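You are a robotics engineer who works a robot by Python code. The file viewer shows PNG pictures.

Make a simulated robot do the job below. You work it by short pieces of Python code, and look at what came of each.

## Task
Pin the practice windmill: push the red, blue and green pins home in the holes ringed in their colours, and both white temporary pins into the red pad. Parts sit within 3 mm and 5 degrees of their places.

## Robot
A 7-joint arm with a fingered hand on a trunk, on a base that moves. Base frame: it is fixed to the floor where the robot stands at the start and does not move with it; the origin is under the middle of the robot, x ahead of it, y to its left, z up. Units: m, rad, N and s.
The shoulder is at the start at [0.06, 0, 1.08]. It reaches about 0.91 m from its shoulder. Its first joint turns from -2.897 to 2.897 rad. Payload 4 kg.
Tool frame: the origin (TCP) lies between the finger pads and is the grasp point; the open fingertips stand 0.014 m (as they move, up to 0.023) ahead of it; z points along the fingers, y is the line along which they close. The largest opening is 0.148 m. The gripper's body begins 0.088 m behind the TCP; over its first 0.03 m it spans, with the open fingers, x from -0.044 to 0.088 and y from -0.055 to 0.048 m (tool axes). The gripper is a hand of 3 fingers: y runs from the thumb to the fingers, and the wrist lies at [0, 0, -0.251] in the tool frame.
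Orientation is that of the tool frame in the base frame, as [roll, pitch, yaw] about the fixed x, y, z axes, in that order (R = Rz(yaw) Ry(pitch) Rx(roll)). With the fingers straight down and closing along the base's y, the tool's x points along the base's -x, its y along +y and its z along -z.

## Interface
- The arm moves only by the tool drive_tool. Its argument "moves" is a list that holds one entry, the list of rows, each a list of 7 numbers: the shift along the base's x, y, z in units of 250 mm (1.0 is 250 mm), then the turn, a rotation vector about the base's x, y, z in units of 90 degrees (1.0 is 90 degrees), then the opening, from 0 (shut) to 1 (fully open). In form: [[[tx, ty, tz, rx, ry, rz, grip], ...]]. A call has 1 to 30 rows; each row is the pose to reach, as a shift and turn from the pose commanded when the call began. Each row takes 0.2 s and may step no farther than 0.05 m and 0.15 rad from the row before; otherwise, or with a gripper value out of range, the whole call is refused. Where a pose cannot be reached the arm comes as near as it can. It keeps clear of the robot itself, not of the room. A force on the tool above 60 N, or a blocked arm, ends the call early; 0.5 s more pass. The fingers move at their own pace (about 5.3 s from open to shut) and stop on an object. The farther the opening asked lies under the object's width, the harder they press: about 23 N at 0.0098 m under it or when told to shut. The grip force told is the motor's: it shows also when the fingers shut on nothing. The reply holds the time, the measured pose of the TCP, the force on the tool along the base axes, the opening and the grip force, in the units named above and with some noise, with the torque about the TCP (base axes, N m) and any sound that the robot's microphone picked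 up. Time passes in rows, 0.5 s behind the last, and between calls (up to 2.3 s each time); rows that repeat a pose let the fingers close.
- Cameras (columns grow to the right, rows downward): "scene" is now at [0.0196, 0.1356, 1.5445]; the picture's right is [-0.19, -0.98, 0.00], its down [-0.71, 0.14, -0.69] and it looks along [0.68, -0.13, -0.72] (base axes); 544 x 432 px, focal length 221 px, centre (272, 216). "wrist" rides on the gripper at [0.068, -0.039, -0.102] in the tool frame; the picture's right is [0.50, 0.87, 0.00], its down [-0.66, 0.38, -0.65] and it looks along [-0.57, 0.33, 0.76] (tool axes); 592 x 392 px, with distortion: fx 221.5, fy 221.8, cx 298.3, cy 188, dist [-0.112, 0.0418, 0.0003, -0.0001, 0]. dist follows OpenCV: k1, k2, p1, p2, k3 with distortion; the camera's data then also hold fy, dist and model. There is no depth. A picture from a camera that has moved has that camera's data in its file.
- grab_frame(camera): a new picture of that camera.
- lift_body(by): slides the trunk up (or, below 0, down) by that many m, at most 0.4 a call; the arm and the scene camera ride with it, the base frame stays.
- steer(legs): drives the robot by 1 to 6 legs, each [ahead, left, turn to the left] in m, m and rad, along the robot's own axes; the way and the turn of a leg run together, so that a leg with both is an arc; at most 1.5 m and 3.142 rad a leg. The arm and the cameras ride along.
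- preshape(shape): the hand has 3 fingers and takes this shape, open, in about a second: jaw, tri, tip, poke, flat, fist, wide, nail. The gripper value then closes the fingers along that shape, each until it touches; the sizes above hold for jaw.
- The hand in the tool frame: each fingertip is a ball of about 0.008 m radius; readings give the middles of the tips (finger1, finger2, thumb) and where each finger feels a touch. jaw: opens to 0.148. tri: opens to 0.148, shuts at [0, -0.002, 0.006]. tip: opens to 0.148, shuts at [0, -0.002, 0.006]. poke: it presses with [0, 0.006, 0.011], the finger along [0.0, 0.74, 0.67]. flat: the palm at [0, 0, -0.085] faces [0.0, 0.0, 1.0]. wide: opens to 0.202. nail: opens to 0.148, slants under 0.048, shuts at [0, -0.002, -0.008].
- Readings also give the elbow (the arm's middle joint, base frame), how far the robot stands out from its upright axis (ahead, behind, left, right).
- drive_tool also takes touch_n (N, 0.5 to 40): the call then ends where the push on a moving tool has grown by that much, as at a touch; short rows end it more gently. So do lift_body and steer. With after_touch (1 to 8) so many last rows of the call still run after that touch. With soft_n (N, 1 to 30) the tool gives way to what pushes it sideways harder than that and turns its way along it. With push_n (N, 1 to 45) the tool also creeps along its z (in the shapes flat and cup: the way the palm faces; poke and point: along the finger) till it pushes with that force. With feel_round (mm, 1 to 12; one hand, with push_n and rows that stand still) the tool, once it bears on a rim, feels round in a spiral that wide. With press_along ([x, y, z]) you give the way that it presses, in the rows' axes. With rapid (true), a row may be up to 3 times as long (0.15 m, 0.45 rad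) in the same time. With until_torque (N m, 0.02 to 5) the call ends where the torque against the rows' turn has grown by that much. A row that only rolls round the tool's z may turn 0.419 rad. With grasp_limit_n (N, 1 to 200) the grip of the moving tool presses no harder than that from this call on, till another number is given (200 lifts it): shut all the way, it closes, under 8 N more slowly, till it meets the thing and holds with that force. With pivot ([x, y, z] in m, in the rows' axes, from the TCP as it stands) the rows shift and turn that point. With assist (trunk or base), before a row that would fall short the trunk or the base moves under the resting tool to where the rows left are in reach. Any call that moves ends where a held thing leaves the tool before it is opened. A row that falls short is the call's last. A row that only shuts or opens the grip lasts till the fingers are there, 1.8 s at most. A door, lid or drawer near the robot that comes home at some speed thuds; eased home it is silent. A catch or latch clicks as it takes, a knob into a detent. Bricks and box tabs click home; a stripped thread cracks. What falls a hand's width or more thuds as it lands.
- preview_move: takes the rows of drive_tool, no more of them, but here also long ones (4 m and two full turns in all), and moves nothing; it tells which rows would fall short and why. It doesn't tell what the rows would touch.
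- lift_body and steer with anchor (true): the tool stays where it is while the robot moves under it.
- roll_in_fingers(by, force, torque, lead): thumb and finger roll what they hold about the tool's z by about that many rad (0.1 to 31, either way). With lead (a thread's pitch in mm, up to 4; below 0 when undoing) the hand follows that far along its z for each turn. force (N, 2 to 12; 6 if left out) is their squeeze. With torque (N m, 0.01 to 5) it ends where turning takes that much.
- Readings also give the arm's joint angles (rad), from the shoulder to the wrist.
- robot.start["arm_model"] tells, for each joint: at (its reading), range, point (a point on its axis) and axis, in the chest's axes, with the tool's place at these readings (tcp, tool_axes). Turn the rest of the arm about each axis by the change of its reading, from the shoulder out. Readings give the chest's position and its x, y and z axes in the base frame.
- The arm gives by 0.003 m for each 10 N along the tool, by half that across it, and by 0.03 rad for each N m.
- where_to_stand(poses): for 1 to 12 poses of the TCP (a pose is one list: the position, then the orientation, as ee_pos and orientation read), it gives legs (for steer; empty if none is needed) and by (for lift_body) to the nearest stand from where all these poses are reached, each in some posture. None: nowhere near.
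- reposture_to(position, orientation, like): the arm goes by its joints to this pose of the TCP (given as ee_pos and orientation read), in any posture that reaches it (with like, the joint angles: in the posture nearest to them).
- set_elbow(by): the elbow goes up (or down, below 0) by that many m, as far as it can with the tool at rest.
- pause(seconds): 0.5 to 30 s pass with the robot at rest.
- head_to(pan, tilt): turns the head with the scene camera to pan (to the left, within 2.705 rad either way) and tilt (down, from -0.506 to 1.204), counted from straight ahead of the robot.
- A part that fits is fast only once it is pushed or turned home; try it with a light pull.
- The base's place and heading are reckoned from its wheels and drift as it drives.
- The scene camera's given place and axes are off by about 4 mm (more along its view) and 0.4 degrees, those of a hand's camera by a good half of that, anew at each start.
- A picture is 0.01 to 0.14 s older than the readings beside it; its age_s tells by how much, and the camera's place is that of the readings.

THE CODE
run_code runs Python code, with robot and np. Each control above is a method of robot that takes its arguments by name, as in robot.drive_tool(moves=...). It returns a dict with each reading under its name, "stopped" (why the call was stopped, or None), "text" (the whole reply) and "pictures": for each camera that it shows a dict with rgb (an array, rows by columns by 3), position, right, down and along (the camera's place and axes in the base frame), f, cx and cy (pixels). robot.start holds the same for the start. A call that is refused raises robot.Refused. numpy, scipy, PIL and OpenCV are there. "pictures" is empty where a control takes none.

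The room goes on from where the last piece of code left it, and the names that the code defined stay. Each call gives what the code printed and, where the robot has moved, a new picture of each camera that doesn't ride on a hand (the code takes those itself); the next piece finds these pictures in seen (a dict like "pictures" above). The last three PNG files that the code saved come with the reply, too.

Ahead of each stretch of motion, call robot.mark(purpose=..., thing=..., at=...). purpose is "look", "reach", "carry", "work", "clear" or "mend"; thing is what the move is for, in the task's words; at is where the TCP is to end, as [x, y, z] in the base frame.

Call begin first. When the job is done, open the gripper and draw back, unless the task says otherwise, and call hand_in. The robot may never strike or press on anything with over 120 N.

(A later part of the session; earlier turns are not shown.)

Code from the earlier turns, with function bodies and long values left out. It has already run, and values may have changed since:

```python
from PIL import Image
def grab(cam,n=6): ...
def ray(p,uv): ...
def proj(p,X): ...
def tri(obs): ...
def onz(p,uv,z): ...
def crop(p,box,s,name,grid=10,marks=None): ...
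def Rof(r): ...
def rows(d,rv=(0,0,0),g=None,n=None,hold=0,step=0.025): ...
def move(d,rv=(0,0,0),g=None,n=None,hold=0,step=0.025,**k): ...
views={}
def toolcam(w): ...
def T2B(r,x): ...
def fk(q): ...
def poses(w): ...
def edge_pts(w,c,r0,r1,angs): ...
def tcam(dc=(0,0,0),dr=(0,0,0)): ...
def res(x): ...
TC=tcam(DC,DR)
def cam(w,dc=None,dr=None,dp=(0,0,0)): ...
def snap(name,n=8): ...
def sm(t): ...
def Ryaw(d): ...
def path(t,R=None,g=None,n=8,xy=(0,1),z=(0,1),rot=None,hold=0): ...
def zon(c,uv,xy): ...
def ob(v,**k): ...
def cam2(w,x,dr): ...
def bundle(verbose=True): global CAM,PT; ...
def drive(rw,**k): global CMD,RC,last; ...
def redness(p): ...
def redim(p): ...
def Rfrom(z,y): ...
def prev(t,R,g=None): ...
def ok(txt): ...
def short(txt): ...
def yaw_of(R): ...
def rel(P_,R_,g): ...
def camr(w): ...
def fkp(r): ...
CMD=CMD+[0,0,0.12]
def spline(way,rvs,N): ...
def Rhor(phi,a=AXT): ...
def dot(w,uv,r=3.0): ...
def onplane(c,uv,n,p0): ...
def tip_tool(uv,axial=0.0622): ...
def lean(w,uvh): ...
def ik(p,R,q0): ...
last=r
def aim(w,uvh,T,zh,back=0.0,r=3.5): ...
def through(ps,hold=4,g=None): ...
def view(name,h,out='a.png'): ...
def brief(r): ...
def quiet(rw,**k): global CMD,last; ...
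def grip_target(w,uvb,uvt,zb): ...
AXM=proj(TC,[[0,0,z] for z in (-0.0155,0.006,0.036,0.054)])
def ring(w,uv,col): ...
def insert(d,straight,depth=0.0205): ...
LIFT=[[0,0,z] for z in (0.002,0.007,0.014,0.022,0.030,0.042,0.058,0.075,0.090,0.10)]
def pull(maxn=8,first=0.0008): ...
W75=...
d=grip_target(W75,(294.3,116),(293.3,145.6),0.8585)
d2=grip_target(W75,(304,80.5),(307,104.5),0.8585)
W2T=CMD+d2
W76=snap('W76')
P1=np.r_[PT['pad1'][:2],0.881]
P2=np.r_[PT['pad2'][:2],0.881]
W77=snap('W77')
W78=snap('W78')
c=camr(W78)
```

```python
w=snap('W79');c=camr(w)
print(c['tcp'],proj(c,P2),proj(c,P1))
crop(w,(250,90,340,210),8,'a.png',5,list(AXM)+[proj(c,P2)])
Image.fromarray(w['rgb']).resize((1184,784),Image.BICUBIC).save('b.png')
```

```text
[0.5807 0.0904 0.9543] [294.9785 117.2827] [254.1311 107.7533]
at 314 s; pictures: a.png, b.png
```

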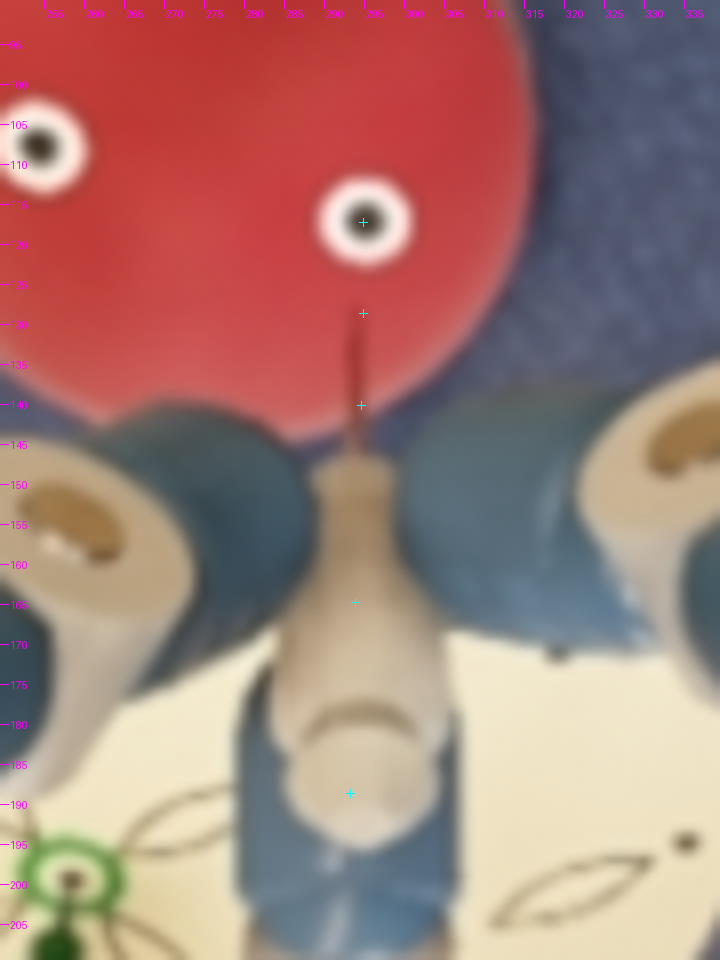

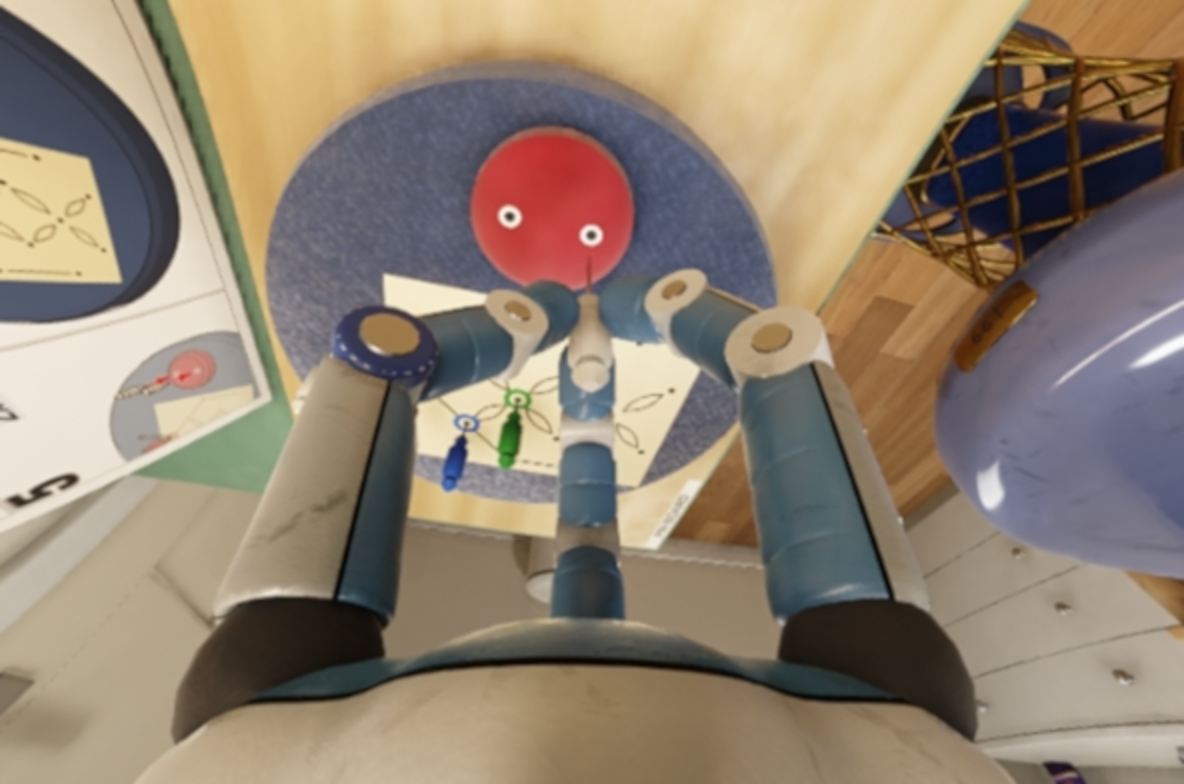

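```python
T=onz(TC,(293.9,127.6),0.054);print(T)
d=aim(w,(295.1,117.1),T,0.881,0.002)
robot.mark(purpose='carry',thing='first white temporary pin',at=[float(x) for x in CMD+d])
r=drive(path(CMD+d,n=5,xy=(0,0.6)))
w=snap('W80');c=camr(w)
print(c['tcp'],proj(c,P2))
crop(w,(265,105,325,165),12,'a.png',5,[proj(TC,T)])
crop(w,(250,90,340,210),8,'b.png',5,list(AXM))
```

```text
[ 0.0004 -0.0011  0.054 ]
hole px [295.2105 117.1787] tip px [293.9 127.6] hole [0.581  0.0894 0.881 ] d [-0.0006 -0.0012 -0.0175]
clock: 315.3 | ee_pos: [0.5808, 0.0886, 0.937] | contact_force: [-0.3, -1.2, 0.9] | torque: [0.02, 0.01, -0.02] | opening: 0.0093 | gripper_force: 3.8 | touch: [[0.0064, 0.003, 0.0062], [-0.0058, 0.0024, 0.0066], [0.0002, -0.0069, 0.0057]] | joint angles: [-0.941, 0.768, -1.255, 1.932, -2.306, -1.1, -0.323]
CMD [0.5806 0.0884 0.9385] fk [0.5809 0.0879 0.9382]
[0.581  0.088  0.9376] [294.5349 128.9386]
at 315 s; pictures: scene, a.png, b.png
```

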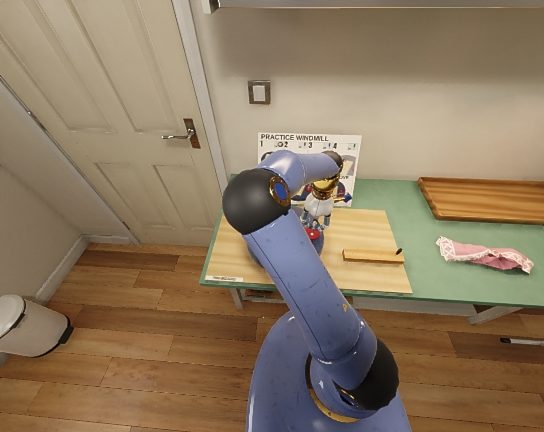

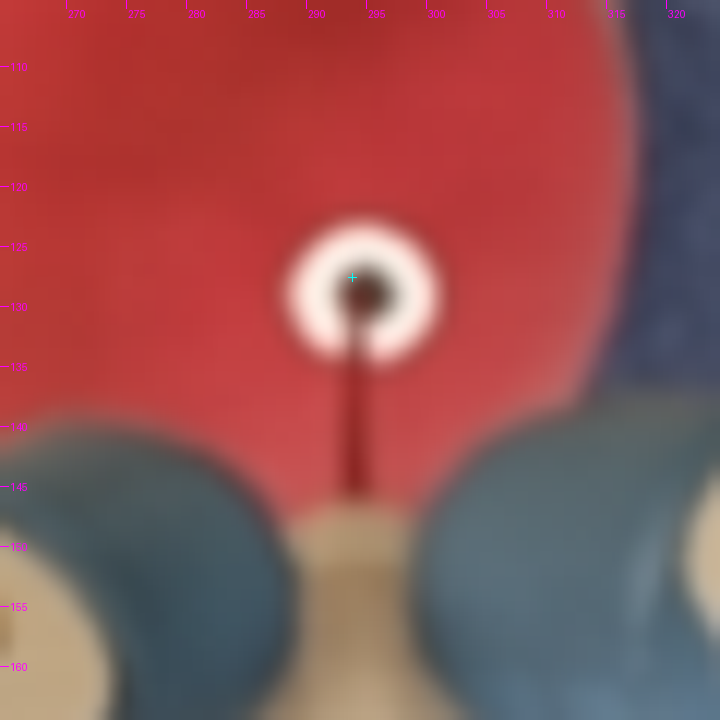

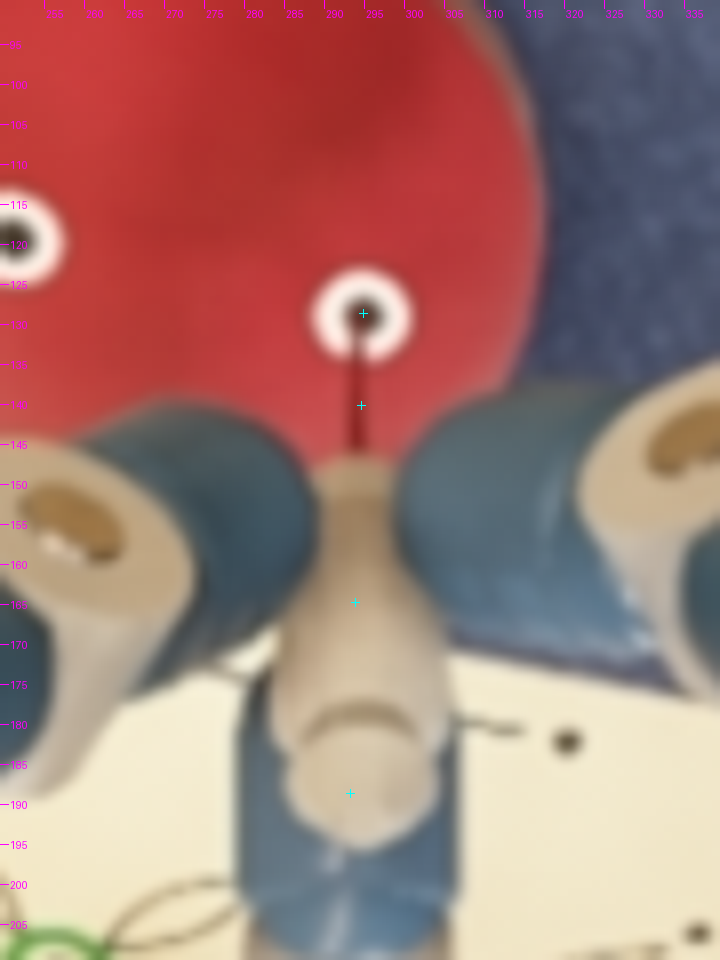

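```python
T=onz(TC,(294.0,127.7),0.054)
d=aim(w,(294.8,129.0),T,0.881,0)
robot.mark(purpose='work',thing='first white temporary pin',at=[float(x) for x in CMD+d+[0.001,-0.0012,-0.0195]])
r=insert(d,[0.001,-0.0012,0],0.0195)
print(r['text'])
w=snap('W81');c=camr(w);print(c['tcp'])
crop(w,(250,110,340,210),8,'b.png',5,list(AXM)+[proj(c,P2)])
```

```text
hole px [294.8815 129.4035] tip px [294.  127.7] hole [0.5809 0.0899 0.881 ] d [-0.0011  0.0025 -0.0026]
t 319.9 cmd [0.5805 0.0897 0.9165] fkz 0.917 F [0.08, 0.05, 1.03] grip 3.6 snap None
clock: 319.9
ee_pos: [0.5802, 0.089, 0.9165]
orientation: [-3.141, 0.002, -1.92]
contact_force: [-0.9, -1.3, 1.4]
mean force: [0.08, 0.05, 1.03]
torque: [0.06, 0.02, -0.02]
opening: 0.0092
gripper_force: 3.6
shape: tip
fingertips: [[0.0111, 0.0046, 0.006], [-0.011, 0.0059, 0.0053], [0.0002, -0.0118, 0.006]]
touch: [[0.0053, 0.0024, 0.0054], [-0.0053, 0.0019, 0.0053], [-0.0002, -0.006, 0.0056]]
joint angles: [-0.92, 0.794, -1.21, 1.951, -2.265, -1.054, -0.346]
elbow: [0.3367, 0.2559, 1.3096]
joints allow a turn about the tool's z of: [3.665, -3.142]
trunk travel left (down, up): [-0.515, 0.075]
robot x, y, heading: [0.0995, 0.0767, -0.001]
stands out: [0.539, 0.346, 0.329, 0.323]
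chest position: [0.0991, 0.077, 1.0807]
chest axes: [[1.0, -0.0009, 0.0], [0.0009, 1.0, -0.0001], [0.0, 0.0001, 1.0]]
head pan, tilt: [-0.002, 0.878]
heard: snap
[0.581  0.0897 0.9167]
at 320 s; pictures: scene, b.png
```

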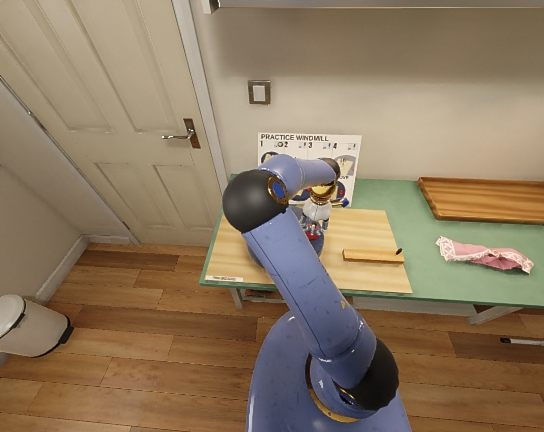

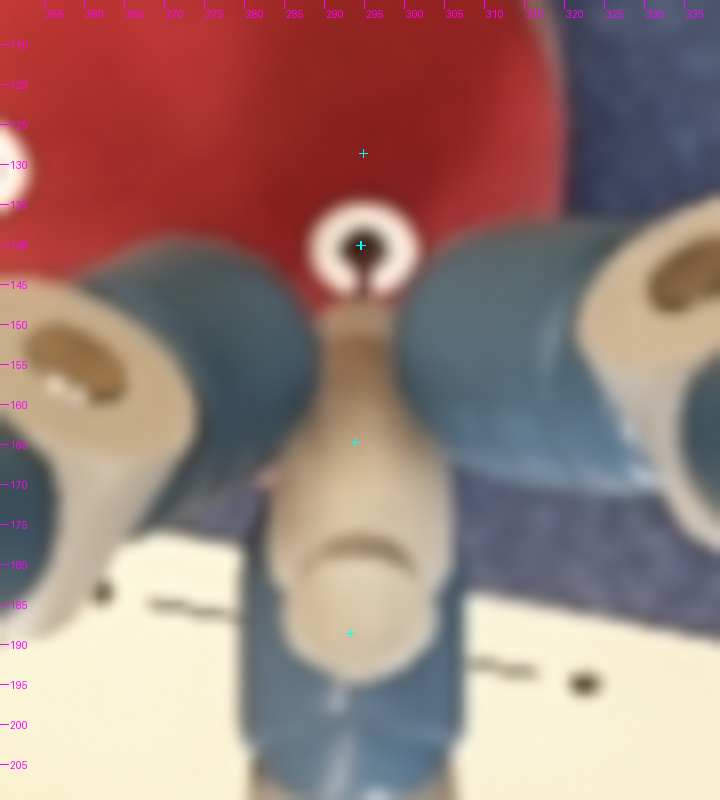

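```python
robot.mark(purpose='work',thing='first white temporary pin',at=[float(x) for x in CMD+[0,0,-0.0012]])
r=quiet(through([[0,0,-0.0006],[0,0,-0.0012]],4))
w=snap('W82');c=camr(w);print(c['tcp'])
crop(w,(250,110,340,210),8,'b.png',5,list(AXM)+[proj(c,P2)])
```

```text
t 321.6 cmd [0.5805 0.0897 0.9153] fkz 0.9153 F [0.46, 0.09, 2.14] grip 4.9 None None
[0.5803 0.0893 0.9151]
at 322 s; pictures: scene, b.png
```

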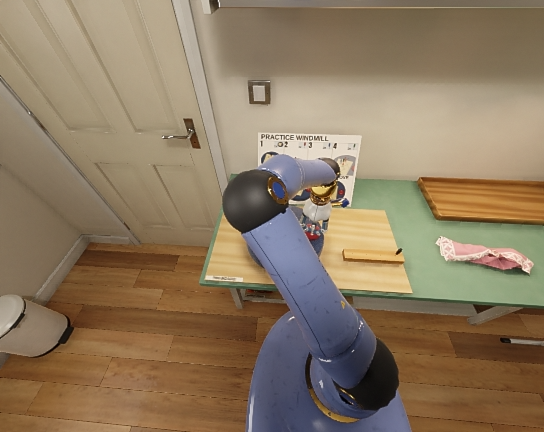

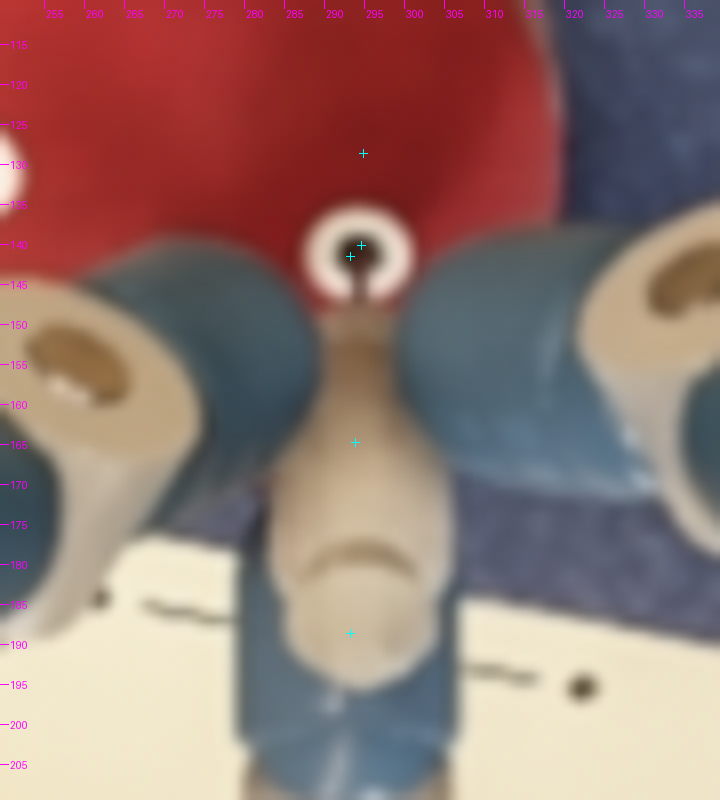

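```python
robot.mark(purpose='work',thing='first white temporary pin',at=[float(x) for x in CMD+[0,0,0.003]])
r,tot=pull(first=0.001);print(tot)
w=snap('W83');c=camr(w);print(c['tcp'])
crop(w,(250,110,340,210),8,'b.png',5,list(AXM)+[proj(c,P2)])
```

```text
t 323.0 cmd [0.5805 0.0897 0.9163] fkz 0.9153 F [0.53, -0.27, 1.33] grip 3.5 None None
t 324.3 cmd [0.5805 0.0897 0.9172] fkz 0.9162 F [0.3, -0.34, -1.37] grip 3.2 None None
0.0019320000000000001
[0.5807 0.0898 0.9158]
at 324 s; pictures: scene, b.png
```

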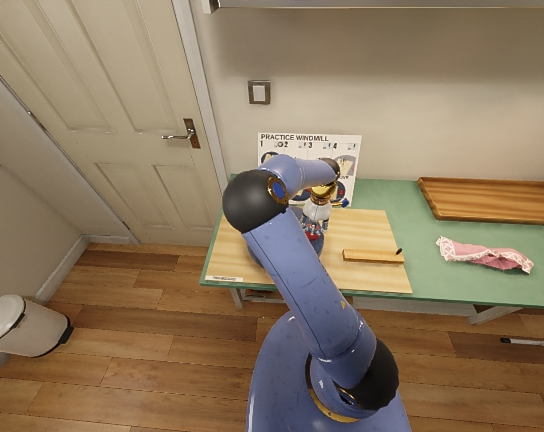

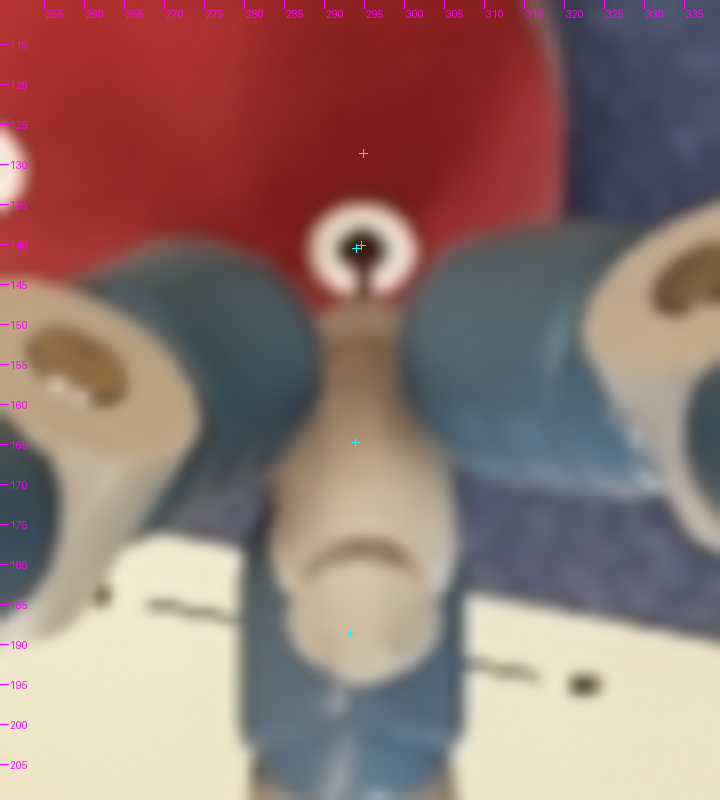

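```python
robot.mark(purpose='work',thing='first white temporary pin',at=[float(x) for x in CMD+[0,0,-0.0027]])
r=quiet(through([[0,0,-0.0014],[0,0,-0.0027]],3))
robot.mark(purpose='clear',thing='first white temporary pin',at=[float(x) for x in CMD+[0,0,0.052]])
r=quiet(through([[0,0,0]],0,g=0.16)+path(CMD+[0,0,0.052],g=0.16,n=5))
w=snap('W84');c=camr(w);print(c['tcp'])
crop(w,(230,80,350,210),6,'b.png',5,[proj(c,P2),proj(c,P2+[0,0,0.0515]),proj(c,P1)])
Image.fromarray(w['rgb']).resize((1184,784),Image.BICUBIC).save('a.png')
print(dot(w,proj(c,P1),3.5),onz(c,dot(w,proj(c,P1),3.5),0.881))
```

```text
t 325.6 cmd [0.5805 0.0897 0.9145] fkz 0.9142 F [-0.06, -0.34, 3.55] grip 5.2 None None
t 328.0 cmd [0.5805 0.0897 0.9665] fkz 0.9661 F None grip 0.0 None None
[0.5813 0.0898 0.9653]
[257.1711 104.2594] [0.6147 0.0875 0.881 ]
at 328 s; pictures: scene, b.png, a.png
```

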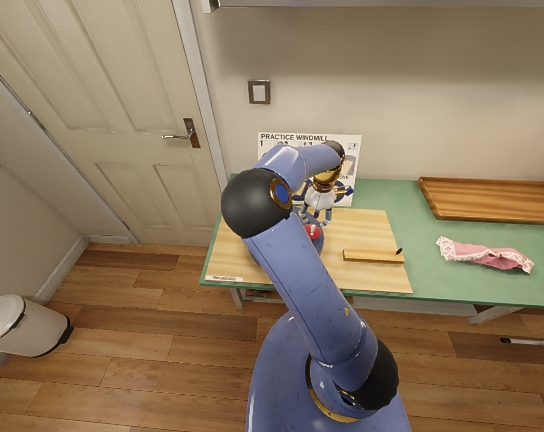

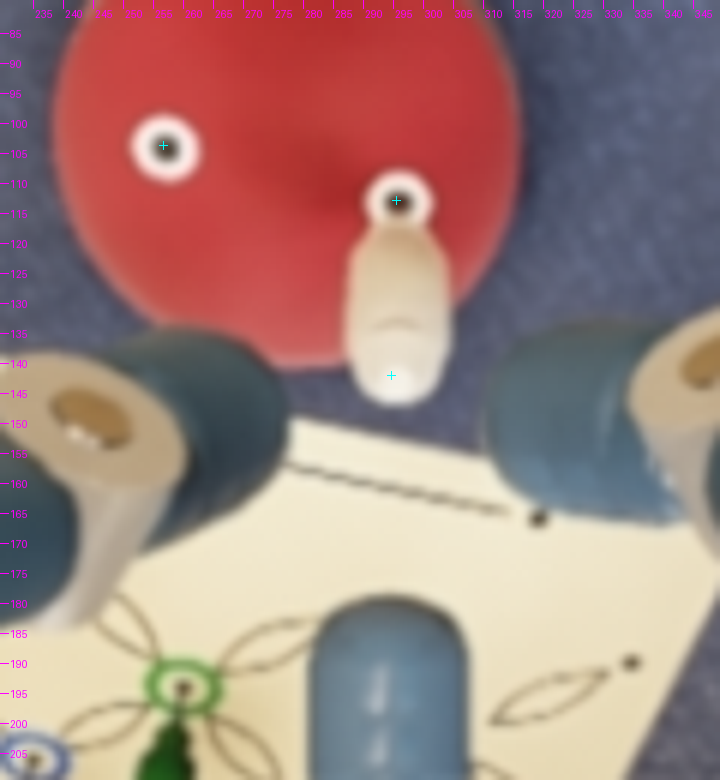

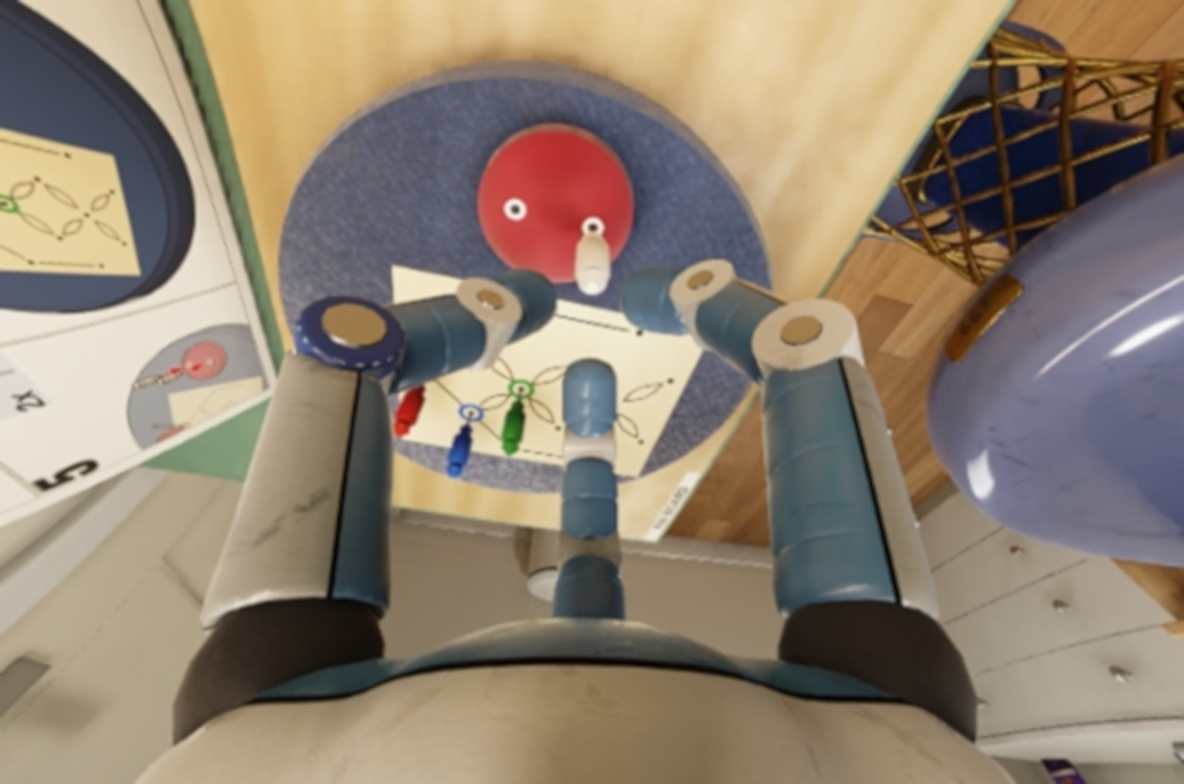

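```python
s=seen['scene']
for z in (0.80,0.81,0.82):
    print(z,onz(s,(352,207),z), onz(c,(142,195),z), onz(c,(95,20),z))
rw=path([W2T[0],W2T[1],0.942],Ryaw(70),g=0.16,n=12,xy=(0,0.88),z=(0.5,1))
print(robot.preview_move(moves=[rw])['text'])
print([ (k,v['cmd']) for k,v in views.items() if k in ('W74','W75','W76','W77','W78')])
Image.fromarray(views['W75']['rgb']).resize((1184,784),Image.BICUBIC).save('a.png')
```

```text
0.8 [ 0.7809 -0.1333  0.8   ] [0.8146 0.306  0.8   ] [0.7925 0.0588 0.8   ]
0.81 [ 0.7719 -0.1284  0.81  ] [0.8063 0.2951 0.81  ] [0.785  0.0572 0.81  ]
0.82 [ 0.7629 -0.1235  0.82  ] [0.7979 0.2842 0.82  ] [0.7775 0.0556 0.82  ]
every row is in reach
fingertips at the last pose, as now bent (base frame): [[0.694, 0.177, 0.934], [0.705, 0.209, 0.934], [0.728, 0.183, 0.935]]
[('W74', array([0.6061, 0.2114, 0.8974])), ('W75', array([0.712 , 0.2172, 0.942 ])), ('W76', array([0.7128, 0.2192, 0.8949])), ('W77', array([0.7128, 0.2192, 0.9949])), ('W78', array([0.5812, 0.0895, 0.956 ]))]
at 328 s; pictures: scene, a.png
```

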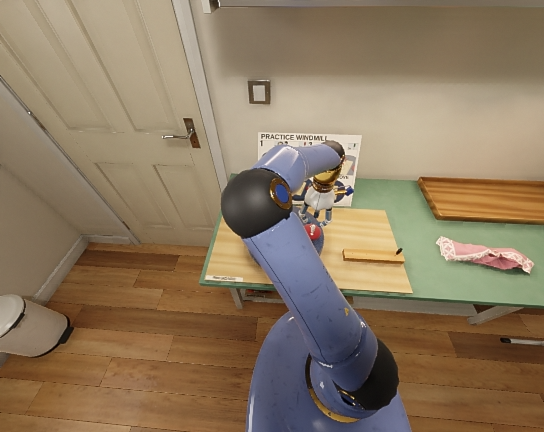

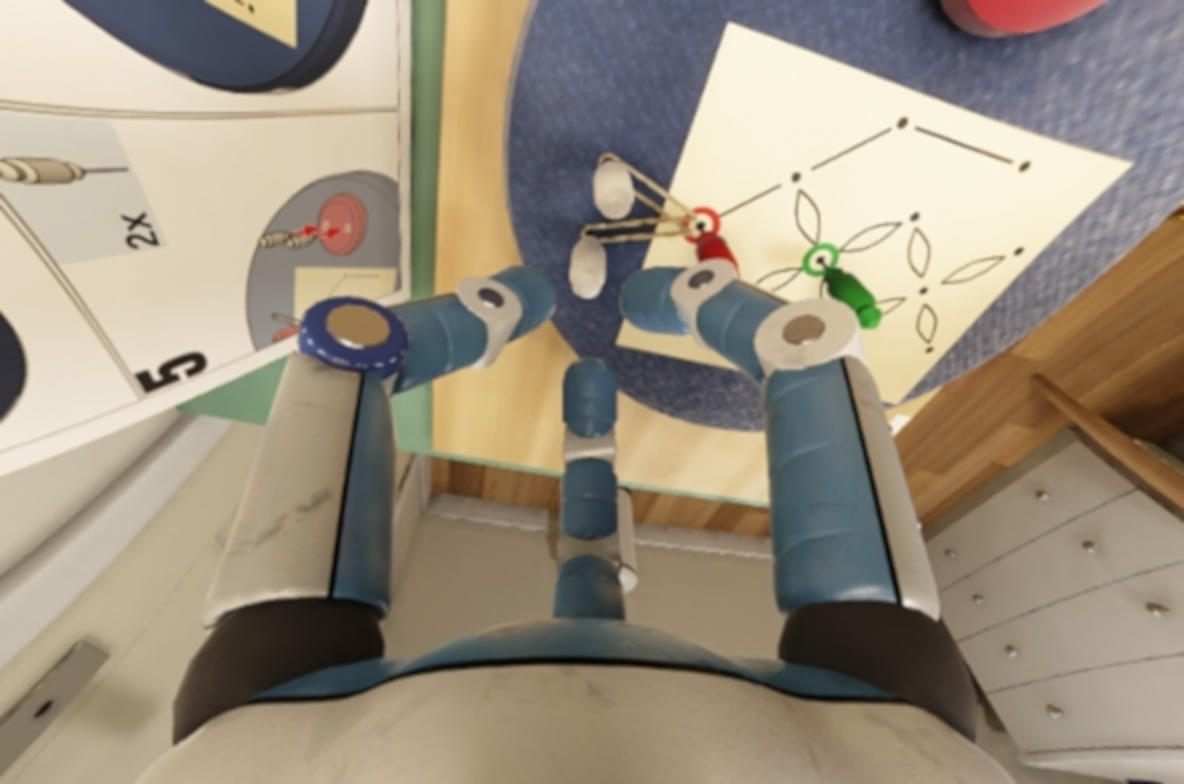

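```python
robot.mark(purpose='reach',thing='second white temporary pin',at=[float(x) for x in W2T])
r=drive(rw)
w=snap('W85');c=camr(w);print(c['tcp'])
B2=np.array([0.7095,0.1881,0.8585])
crop(w,(270,100,320,160),12,'b.png',5,[proj(c,B2),proj(c,B2+[0,0,0.0515])])
print(proj(c,B2),proj(c,B2+[0,0,0.0515]))
Image.fromarray(w['rgb']).resize((1184,784),Image.BICUBIC).save('a.png')
```

```text
clock: 330.8 | ee_pos: [0.7085, 0.1903, 0.9404] | contact_force: [0.2, 0.6, -0.2] | torque: [0.03, 0.01, -0.03] | opening: 0.0243 | gripper_force: 0.0 | joint angles: [-0.77, 1.028, -1.112, 1.283, -2.236, -1.354, 0.04]
CMD [0.7096 0.1891 0.942 ] fk [0.7094 0.1907 0.9415]
[0.7095 0.1906 0.9408]
[295.9838 111.3214] [295.2059 140.5891]
at 331 s; pictures: scene, b.png, a.png
```

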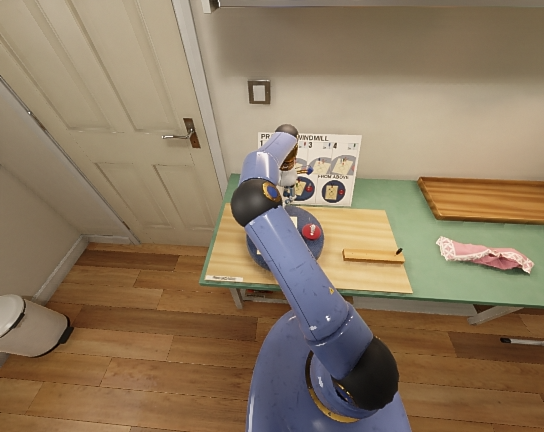

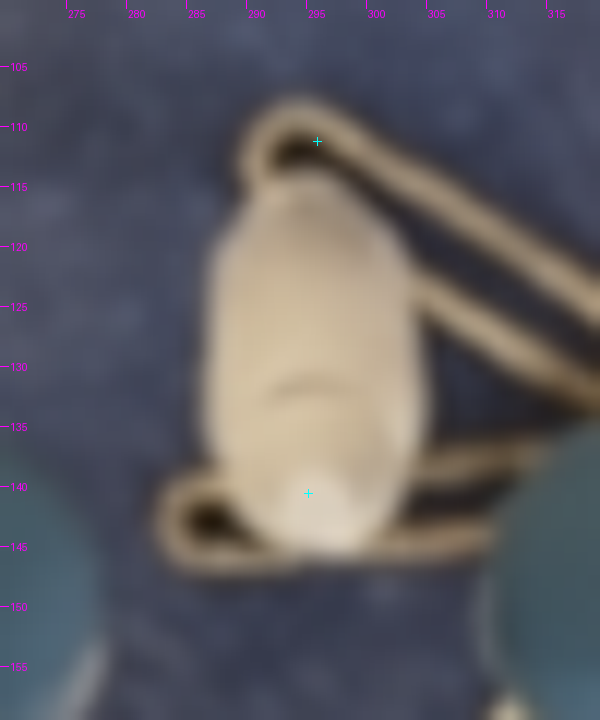

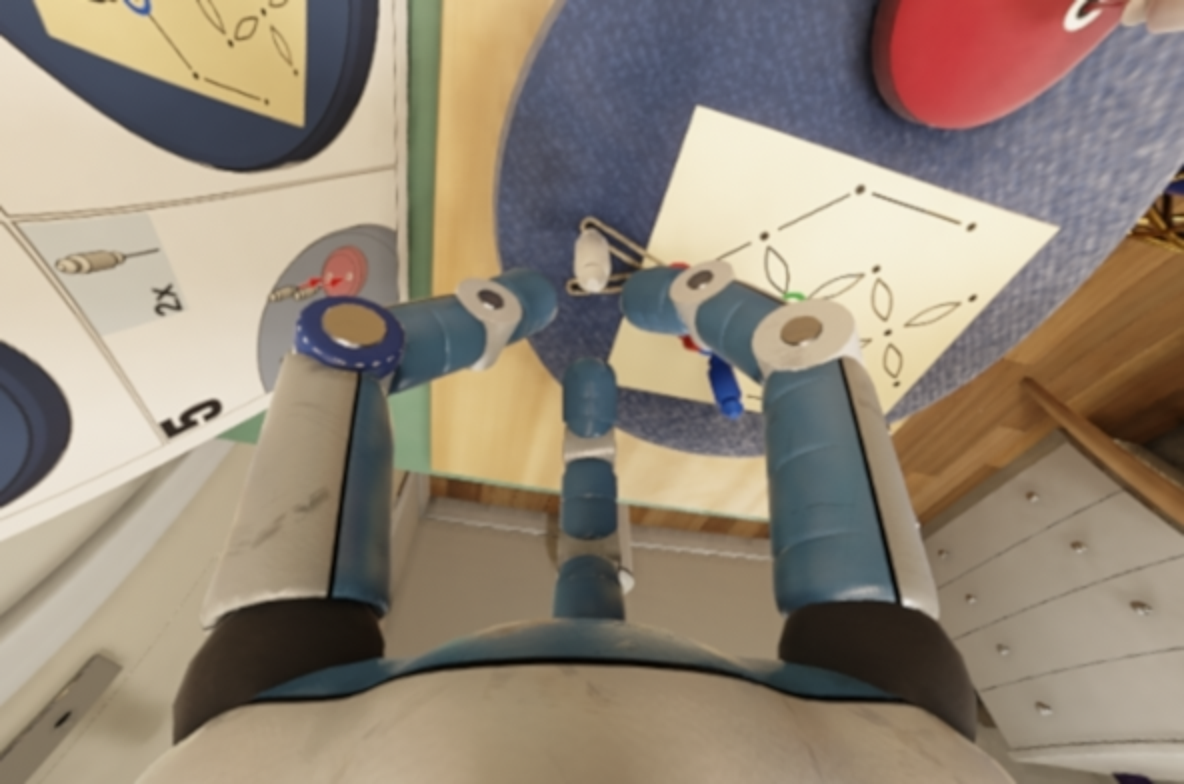

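```python
d=grip_target(w,(294.3,112.3),(296.3,141),0.8585)
robot.mark(purpose='reach',thing='second white temporary pin',at=[float(x) for x in CMD+d])
r=drive(path(CMD+d,n=8,xy=(0,0.4)),touch_n=3)
w=snap('W86');c=camr(w);print(c['tcp'])
crop(w,(250,110,340,210),8,'b.png',5,list(AXM))
crop(views['W76'],(250,110,340,210),8,'a.png',5,list(AXM))
```

```text
base [0.7108 0.1892 0.8585] top [0.7087 0.1883 0.91  ] d [ 0.0001 -0.0019 -0.0463]
clock: 333.4 | ee_pos: [0.7091, 0.1887, 0.8931] | contact_force: [-1.0, 0.5, 0.0] | torque: [0.0, 0.01, -0.02] | opening: 0.0243 | gripper_force: 0.1 | joint angles: [-0.759, 1.082, -1.068, 1.328, -2.194, -1.269, 0.007]
CMD [0.7097 0.1872 0.8957] fk [0.7095 0.187  0.8955]
[0.7098 0.1873 0.8944]
at 333 s; pictures: scene, b.png, a.png
```

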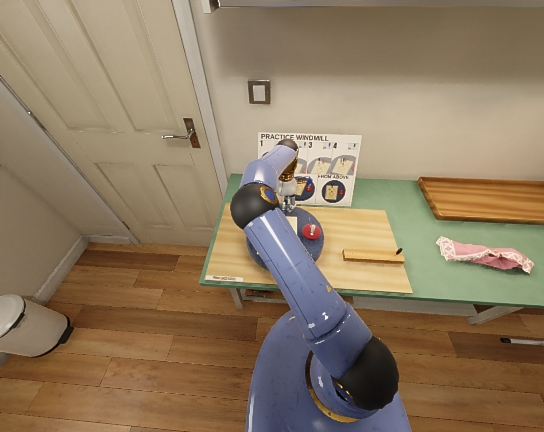

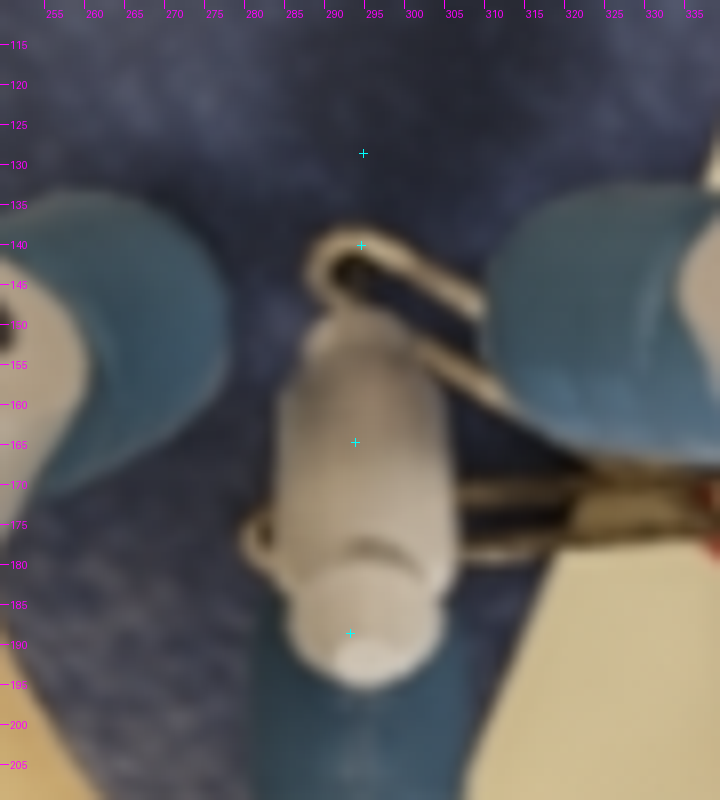

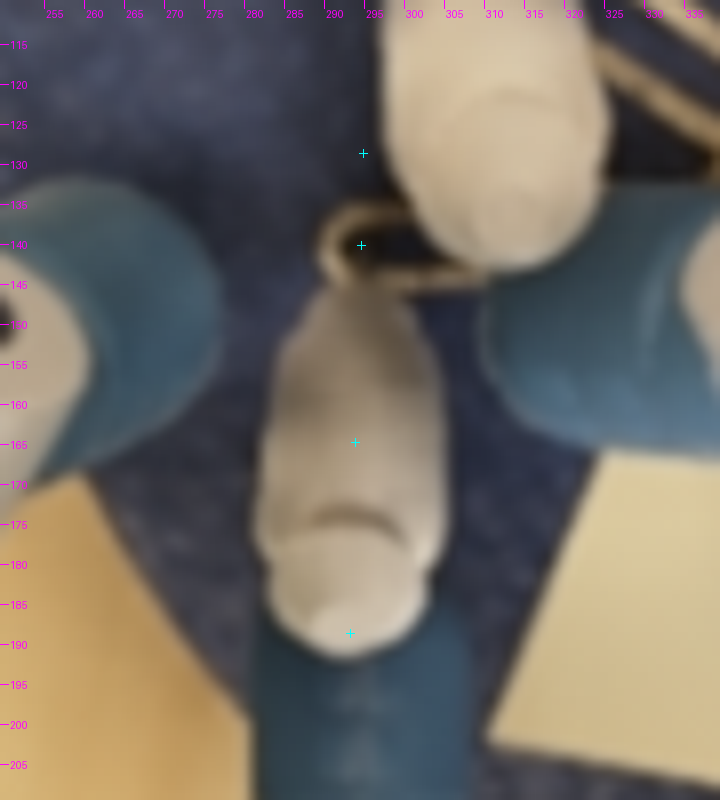

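```python
robot.mark(purpose='reach',thing='second white temporary pin',at=[float(x) for x in CMD])
r=drive(through([[0,0,0]],2,g=0.0),grasp_limit_n=5)
w=snap('W87');c=camr(w);print(c['tcp'])
crop(w,(250,110,340,210),8,'b.png',5,list(AXM))
```

```text
clock: 335.0 | ee_pos: [0.7091, 0.1887, 0.8931] | contact_force: [0.2, -0.4, -0.2] | mean force: [-0.02, -0.03, 0.08] | torque: [0.01, 0.0, -0.02] | opening: 0.0117 | gripper_force: 5.2 | touch: [[0.0032, 0.002, 0.0046], [-0.0063, 0.0033, 0.0049], [0.001, -0.0072, 0.0045]] | joint angles: [-0.761, 1.082, -1.068, 1.326, -2.194, -1.269, 0.007]
CMD [0.7097 0.1872 0.8957] fk [0.7099 0.1886 0.8959]
[0.71   0.1881 0.8946]
at 335 s; pictures: scene, b.png
```

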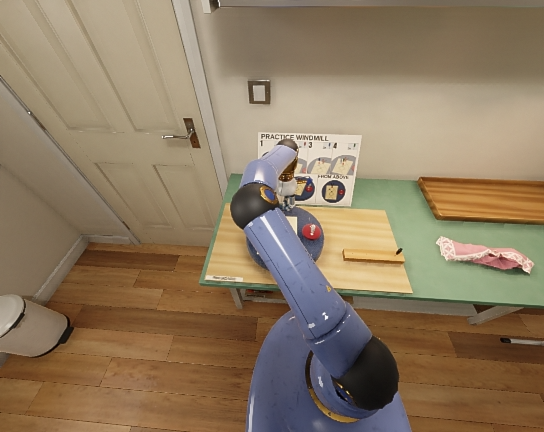

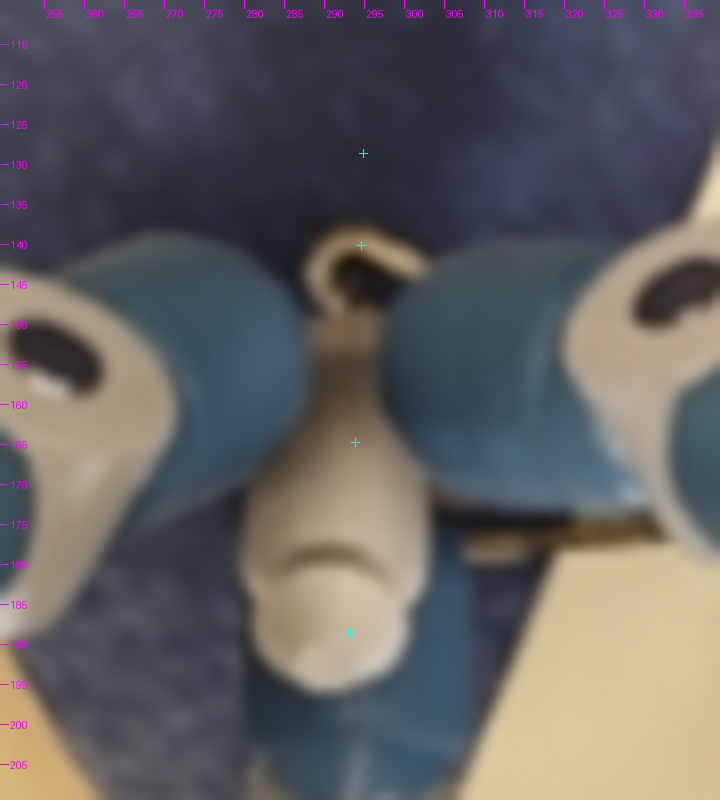

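```python
robot.mark(purpose='carry',thing='second white temporary pin',at=[float(x) for x in CMD+[0,0,0.10]])
r=drive(through(LIFT,0))
w=snap('W88');c=camr(w);print(c['tcp'])
crop(w,(250,100,340,210),8,'b.png',5,list(AXM))
Image.fromarray(w['rgb']).resize((1184,784),Image.BICUBIC).save('a.png')
rw=path([P1[0],P1[1],0.958],Ryaw(82),n=16,xy=(0,0.8),z=(0.55,1))
print(robot.preview_move(moves=[rw])['text'])
```

```text
clock: 337.4 | ee_pos: [0.7102, 0.187, 0.9956] | contact_force: [0.0, -0.1, 0.2] | torque: [0.02, -0.01, 0.0] | opening: 0.0117 | gripper_force: 5.0 | touch: [[0.0042, 0.0021, 0.0048], [-0.0057, 0.0033, 0.0051], [0.0002, -0.0066, 0.0056]] | joint angles: [-0.75, 0.965, -1.141, 1.201, -2.29, -1.457, 0.077]
CMD [0.7097 0.1872 0.9957] fk [0.7108 0.1868 0.996 ]
[0.7109 0.1869 0.9955]
every row is in reach
fingertips at the last pose, as now bent (base frame): [[0.608, 0.078, 0.951], [0.61, 0.099, 0.951], [0.627, 0.086, 0.951]]
at 337 s; pictures: scene, b.png, a.png
```

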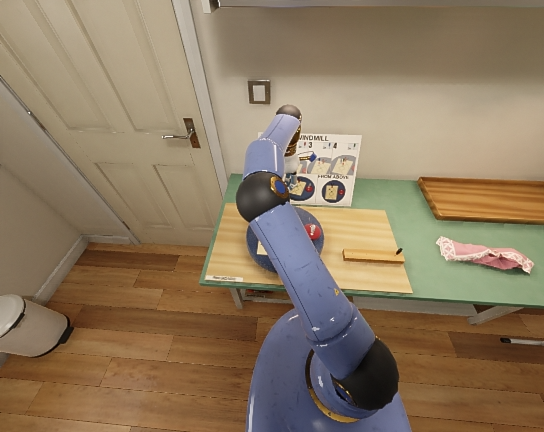

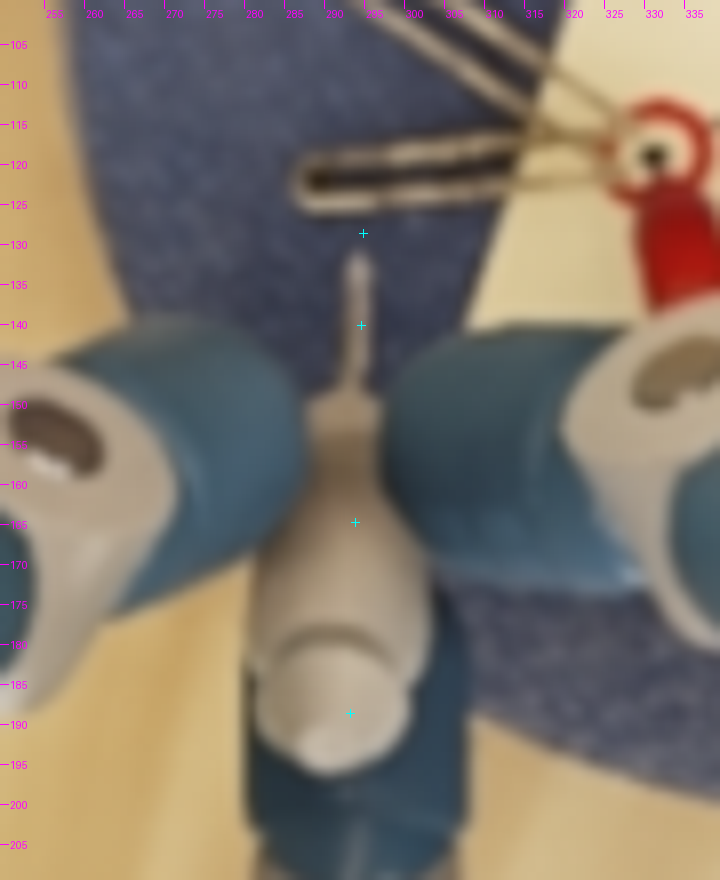

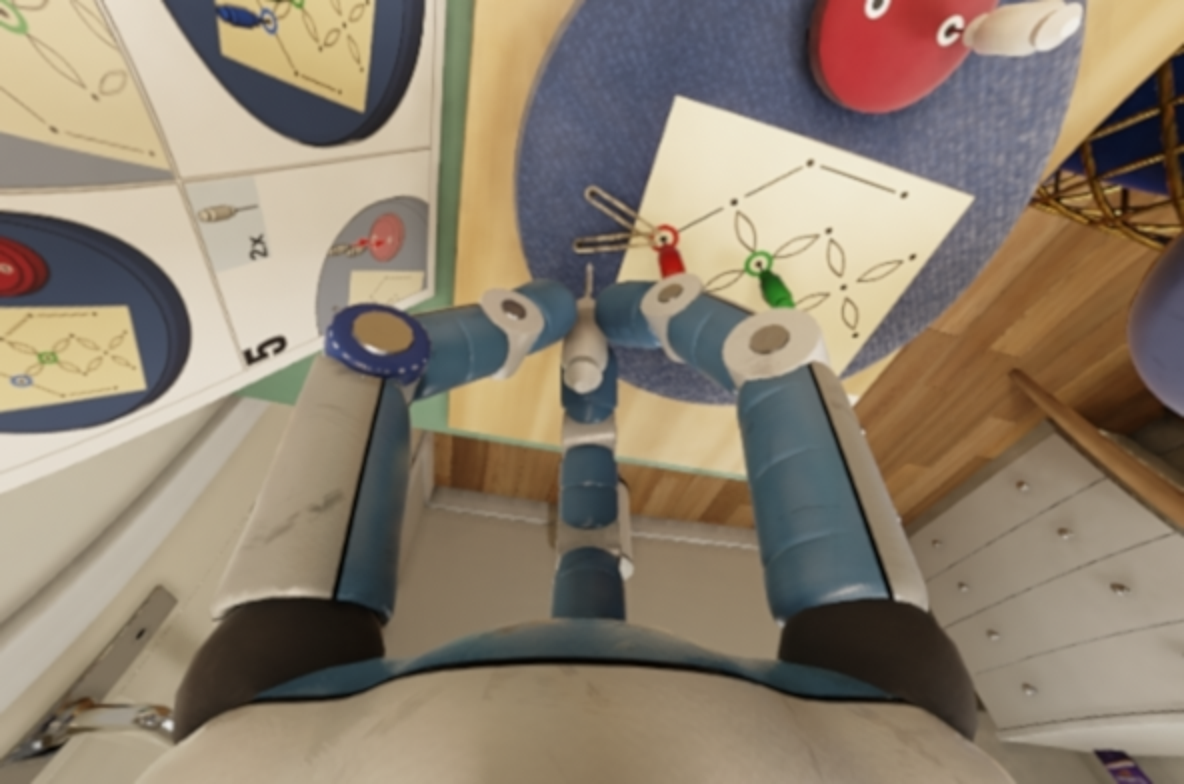

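```python
robot.mark(purpose='carry',thing='second white temporary pin',at=[float(P1[0]),float(P1[1]),0.937])
r=drive(rw)
w=snap('W89');c=camr(w);print(c['tcp'],proj(c,P1),dot(w,proj(c,P1),3.5))
crop(w,(250,100,340,210),8,'b.png',5,list(AXM))
Image.fromarray(w['rgb']).resize((1184,784),Image.BICUBIC).save('a.png')
```

```text
clock: 340.9 | ee_pos: [0.6147, 0.0882, 0.9562] | contact_force: [-0.4, 0.0, 0.5] | torque: [-0.03, 0.0, 0.01] | opening: 0.0107 | gripper_force: 5.4 | touch: [[0.0038, 0.0022, 0.0063], [-0.0061, 0.0028, 0.0055], [0.0002, -0.0068, 0.0048]] | joint angles: [-0.85, 0.771, -1.197, 1.78, -2.349, -1.162, -0.459]
CMD [0.615  0.0871 0.958 ] fk [0.6155 0.0877 0.9568]
[0.6153 0.0878 0.9564] [296.0837 116.4092] [296.3024 117.0318]
at 341 s; pictures: scene, b.png, a.png
```

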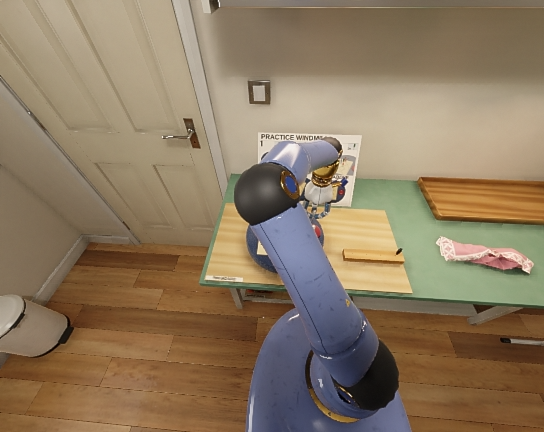

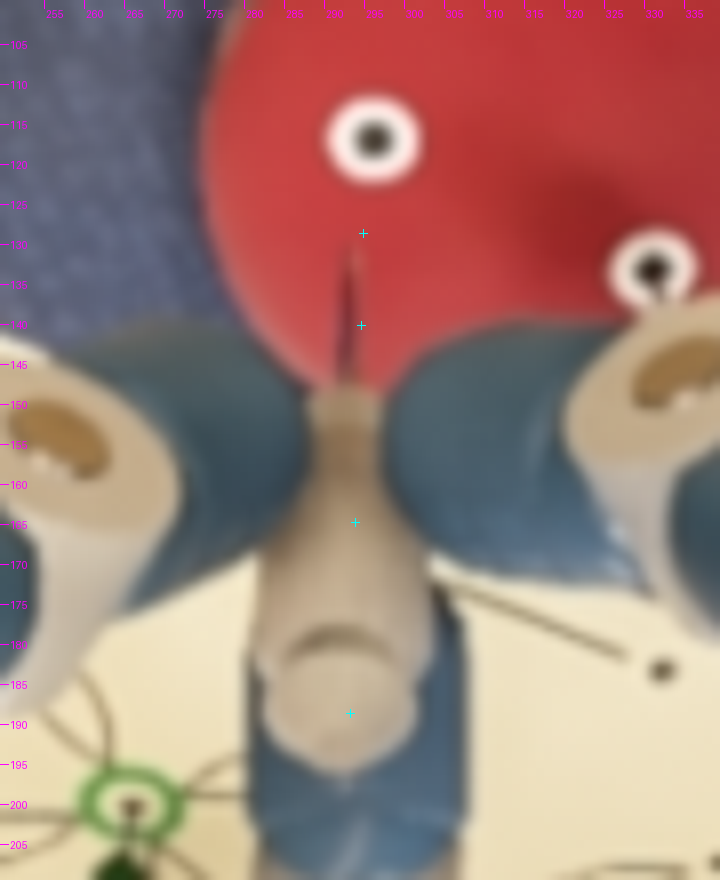

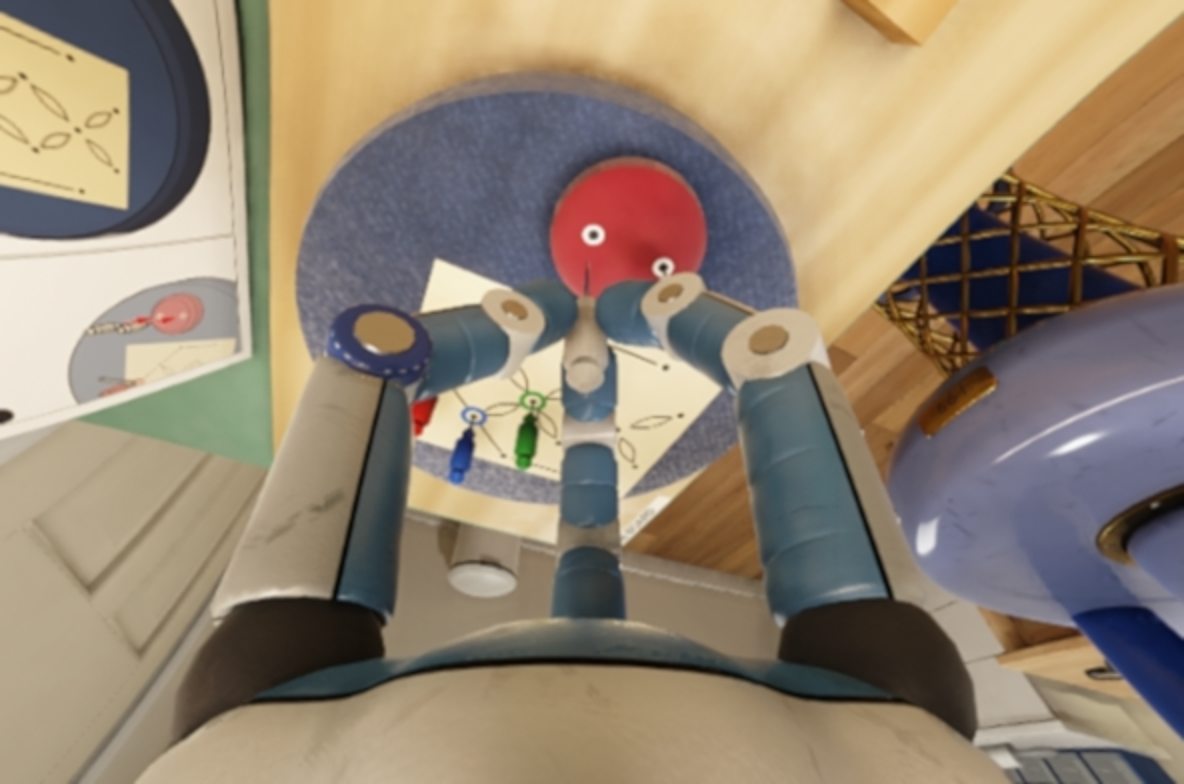

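```python
w=snap('W89b',16)
a=w['rgb'][118:152,280:308].astype(float);bg=np.median(a[:20].reshape(-1,3),0)
e=np.clip(128+(a-bg)*4,0,255).astype(np.uint8);f=w['rgb'].copy();f[118:152,280:308]=e
crop(f,(280,118,308,152),22,'b.png',2)
```

```text
at 341 s; pictures: b.png
```

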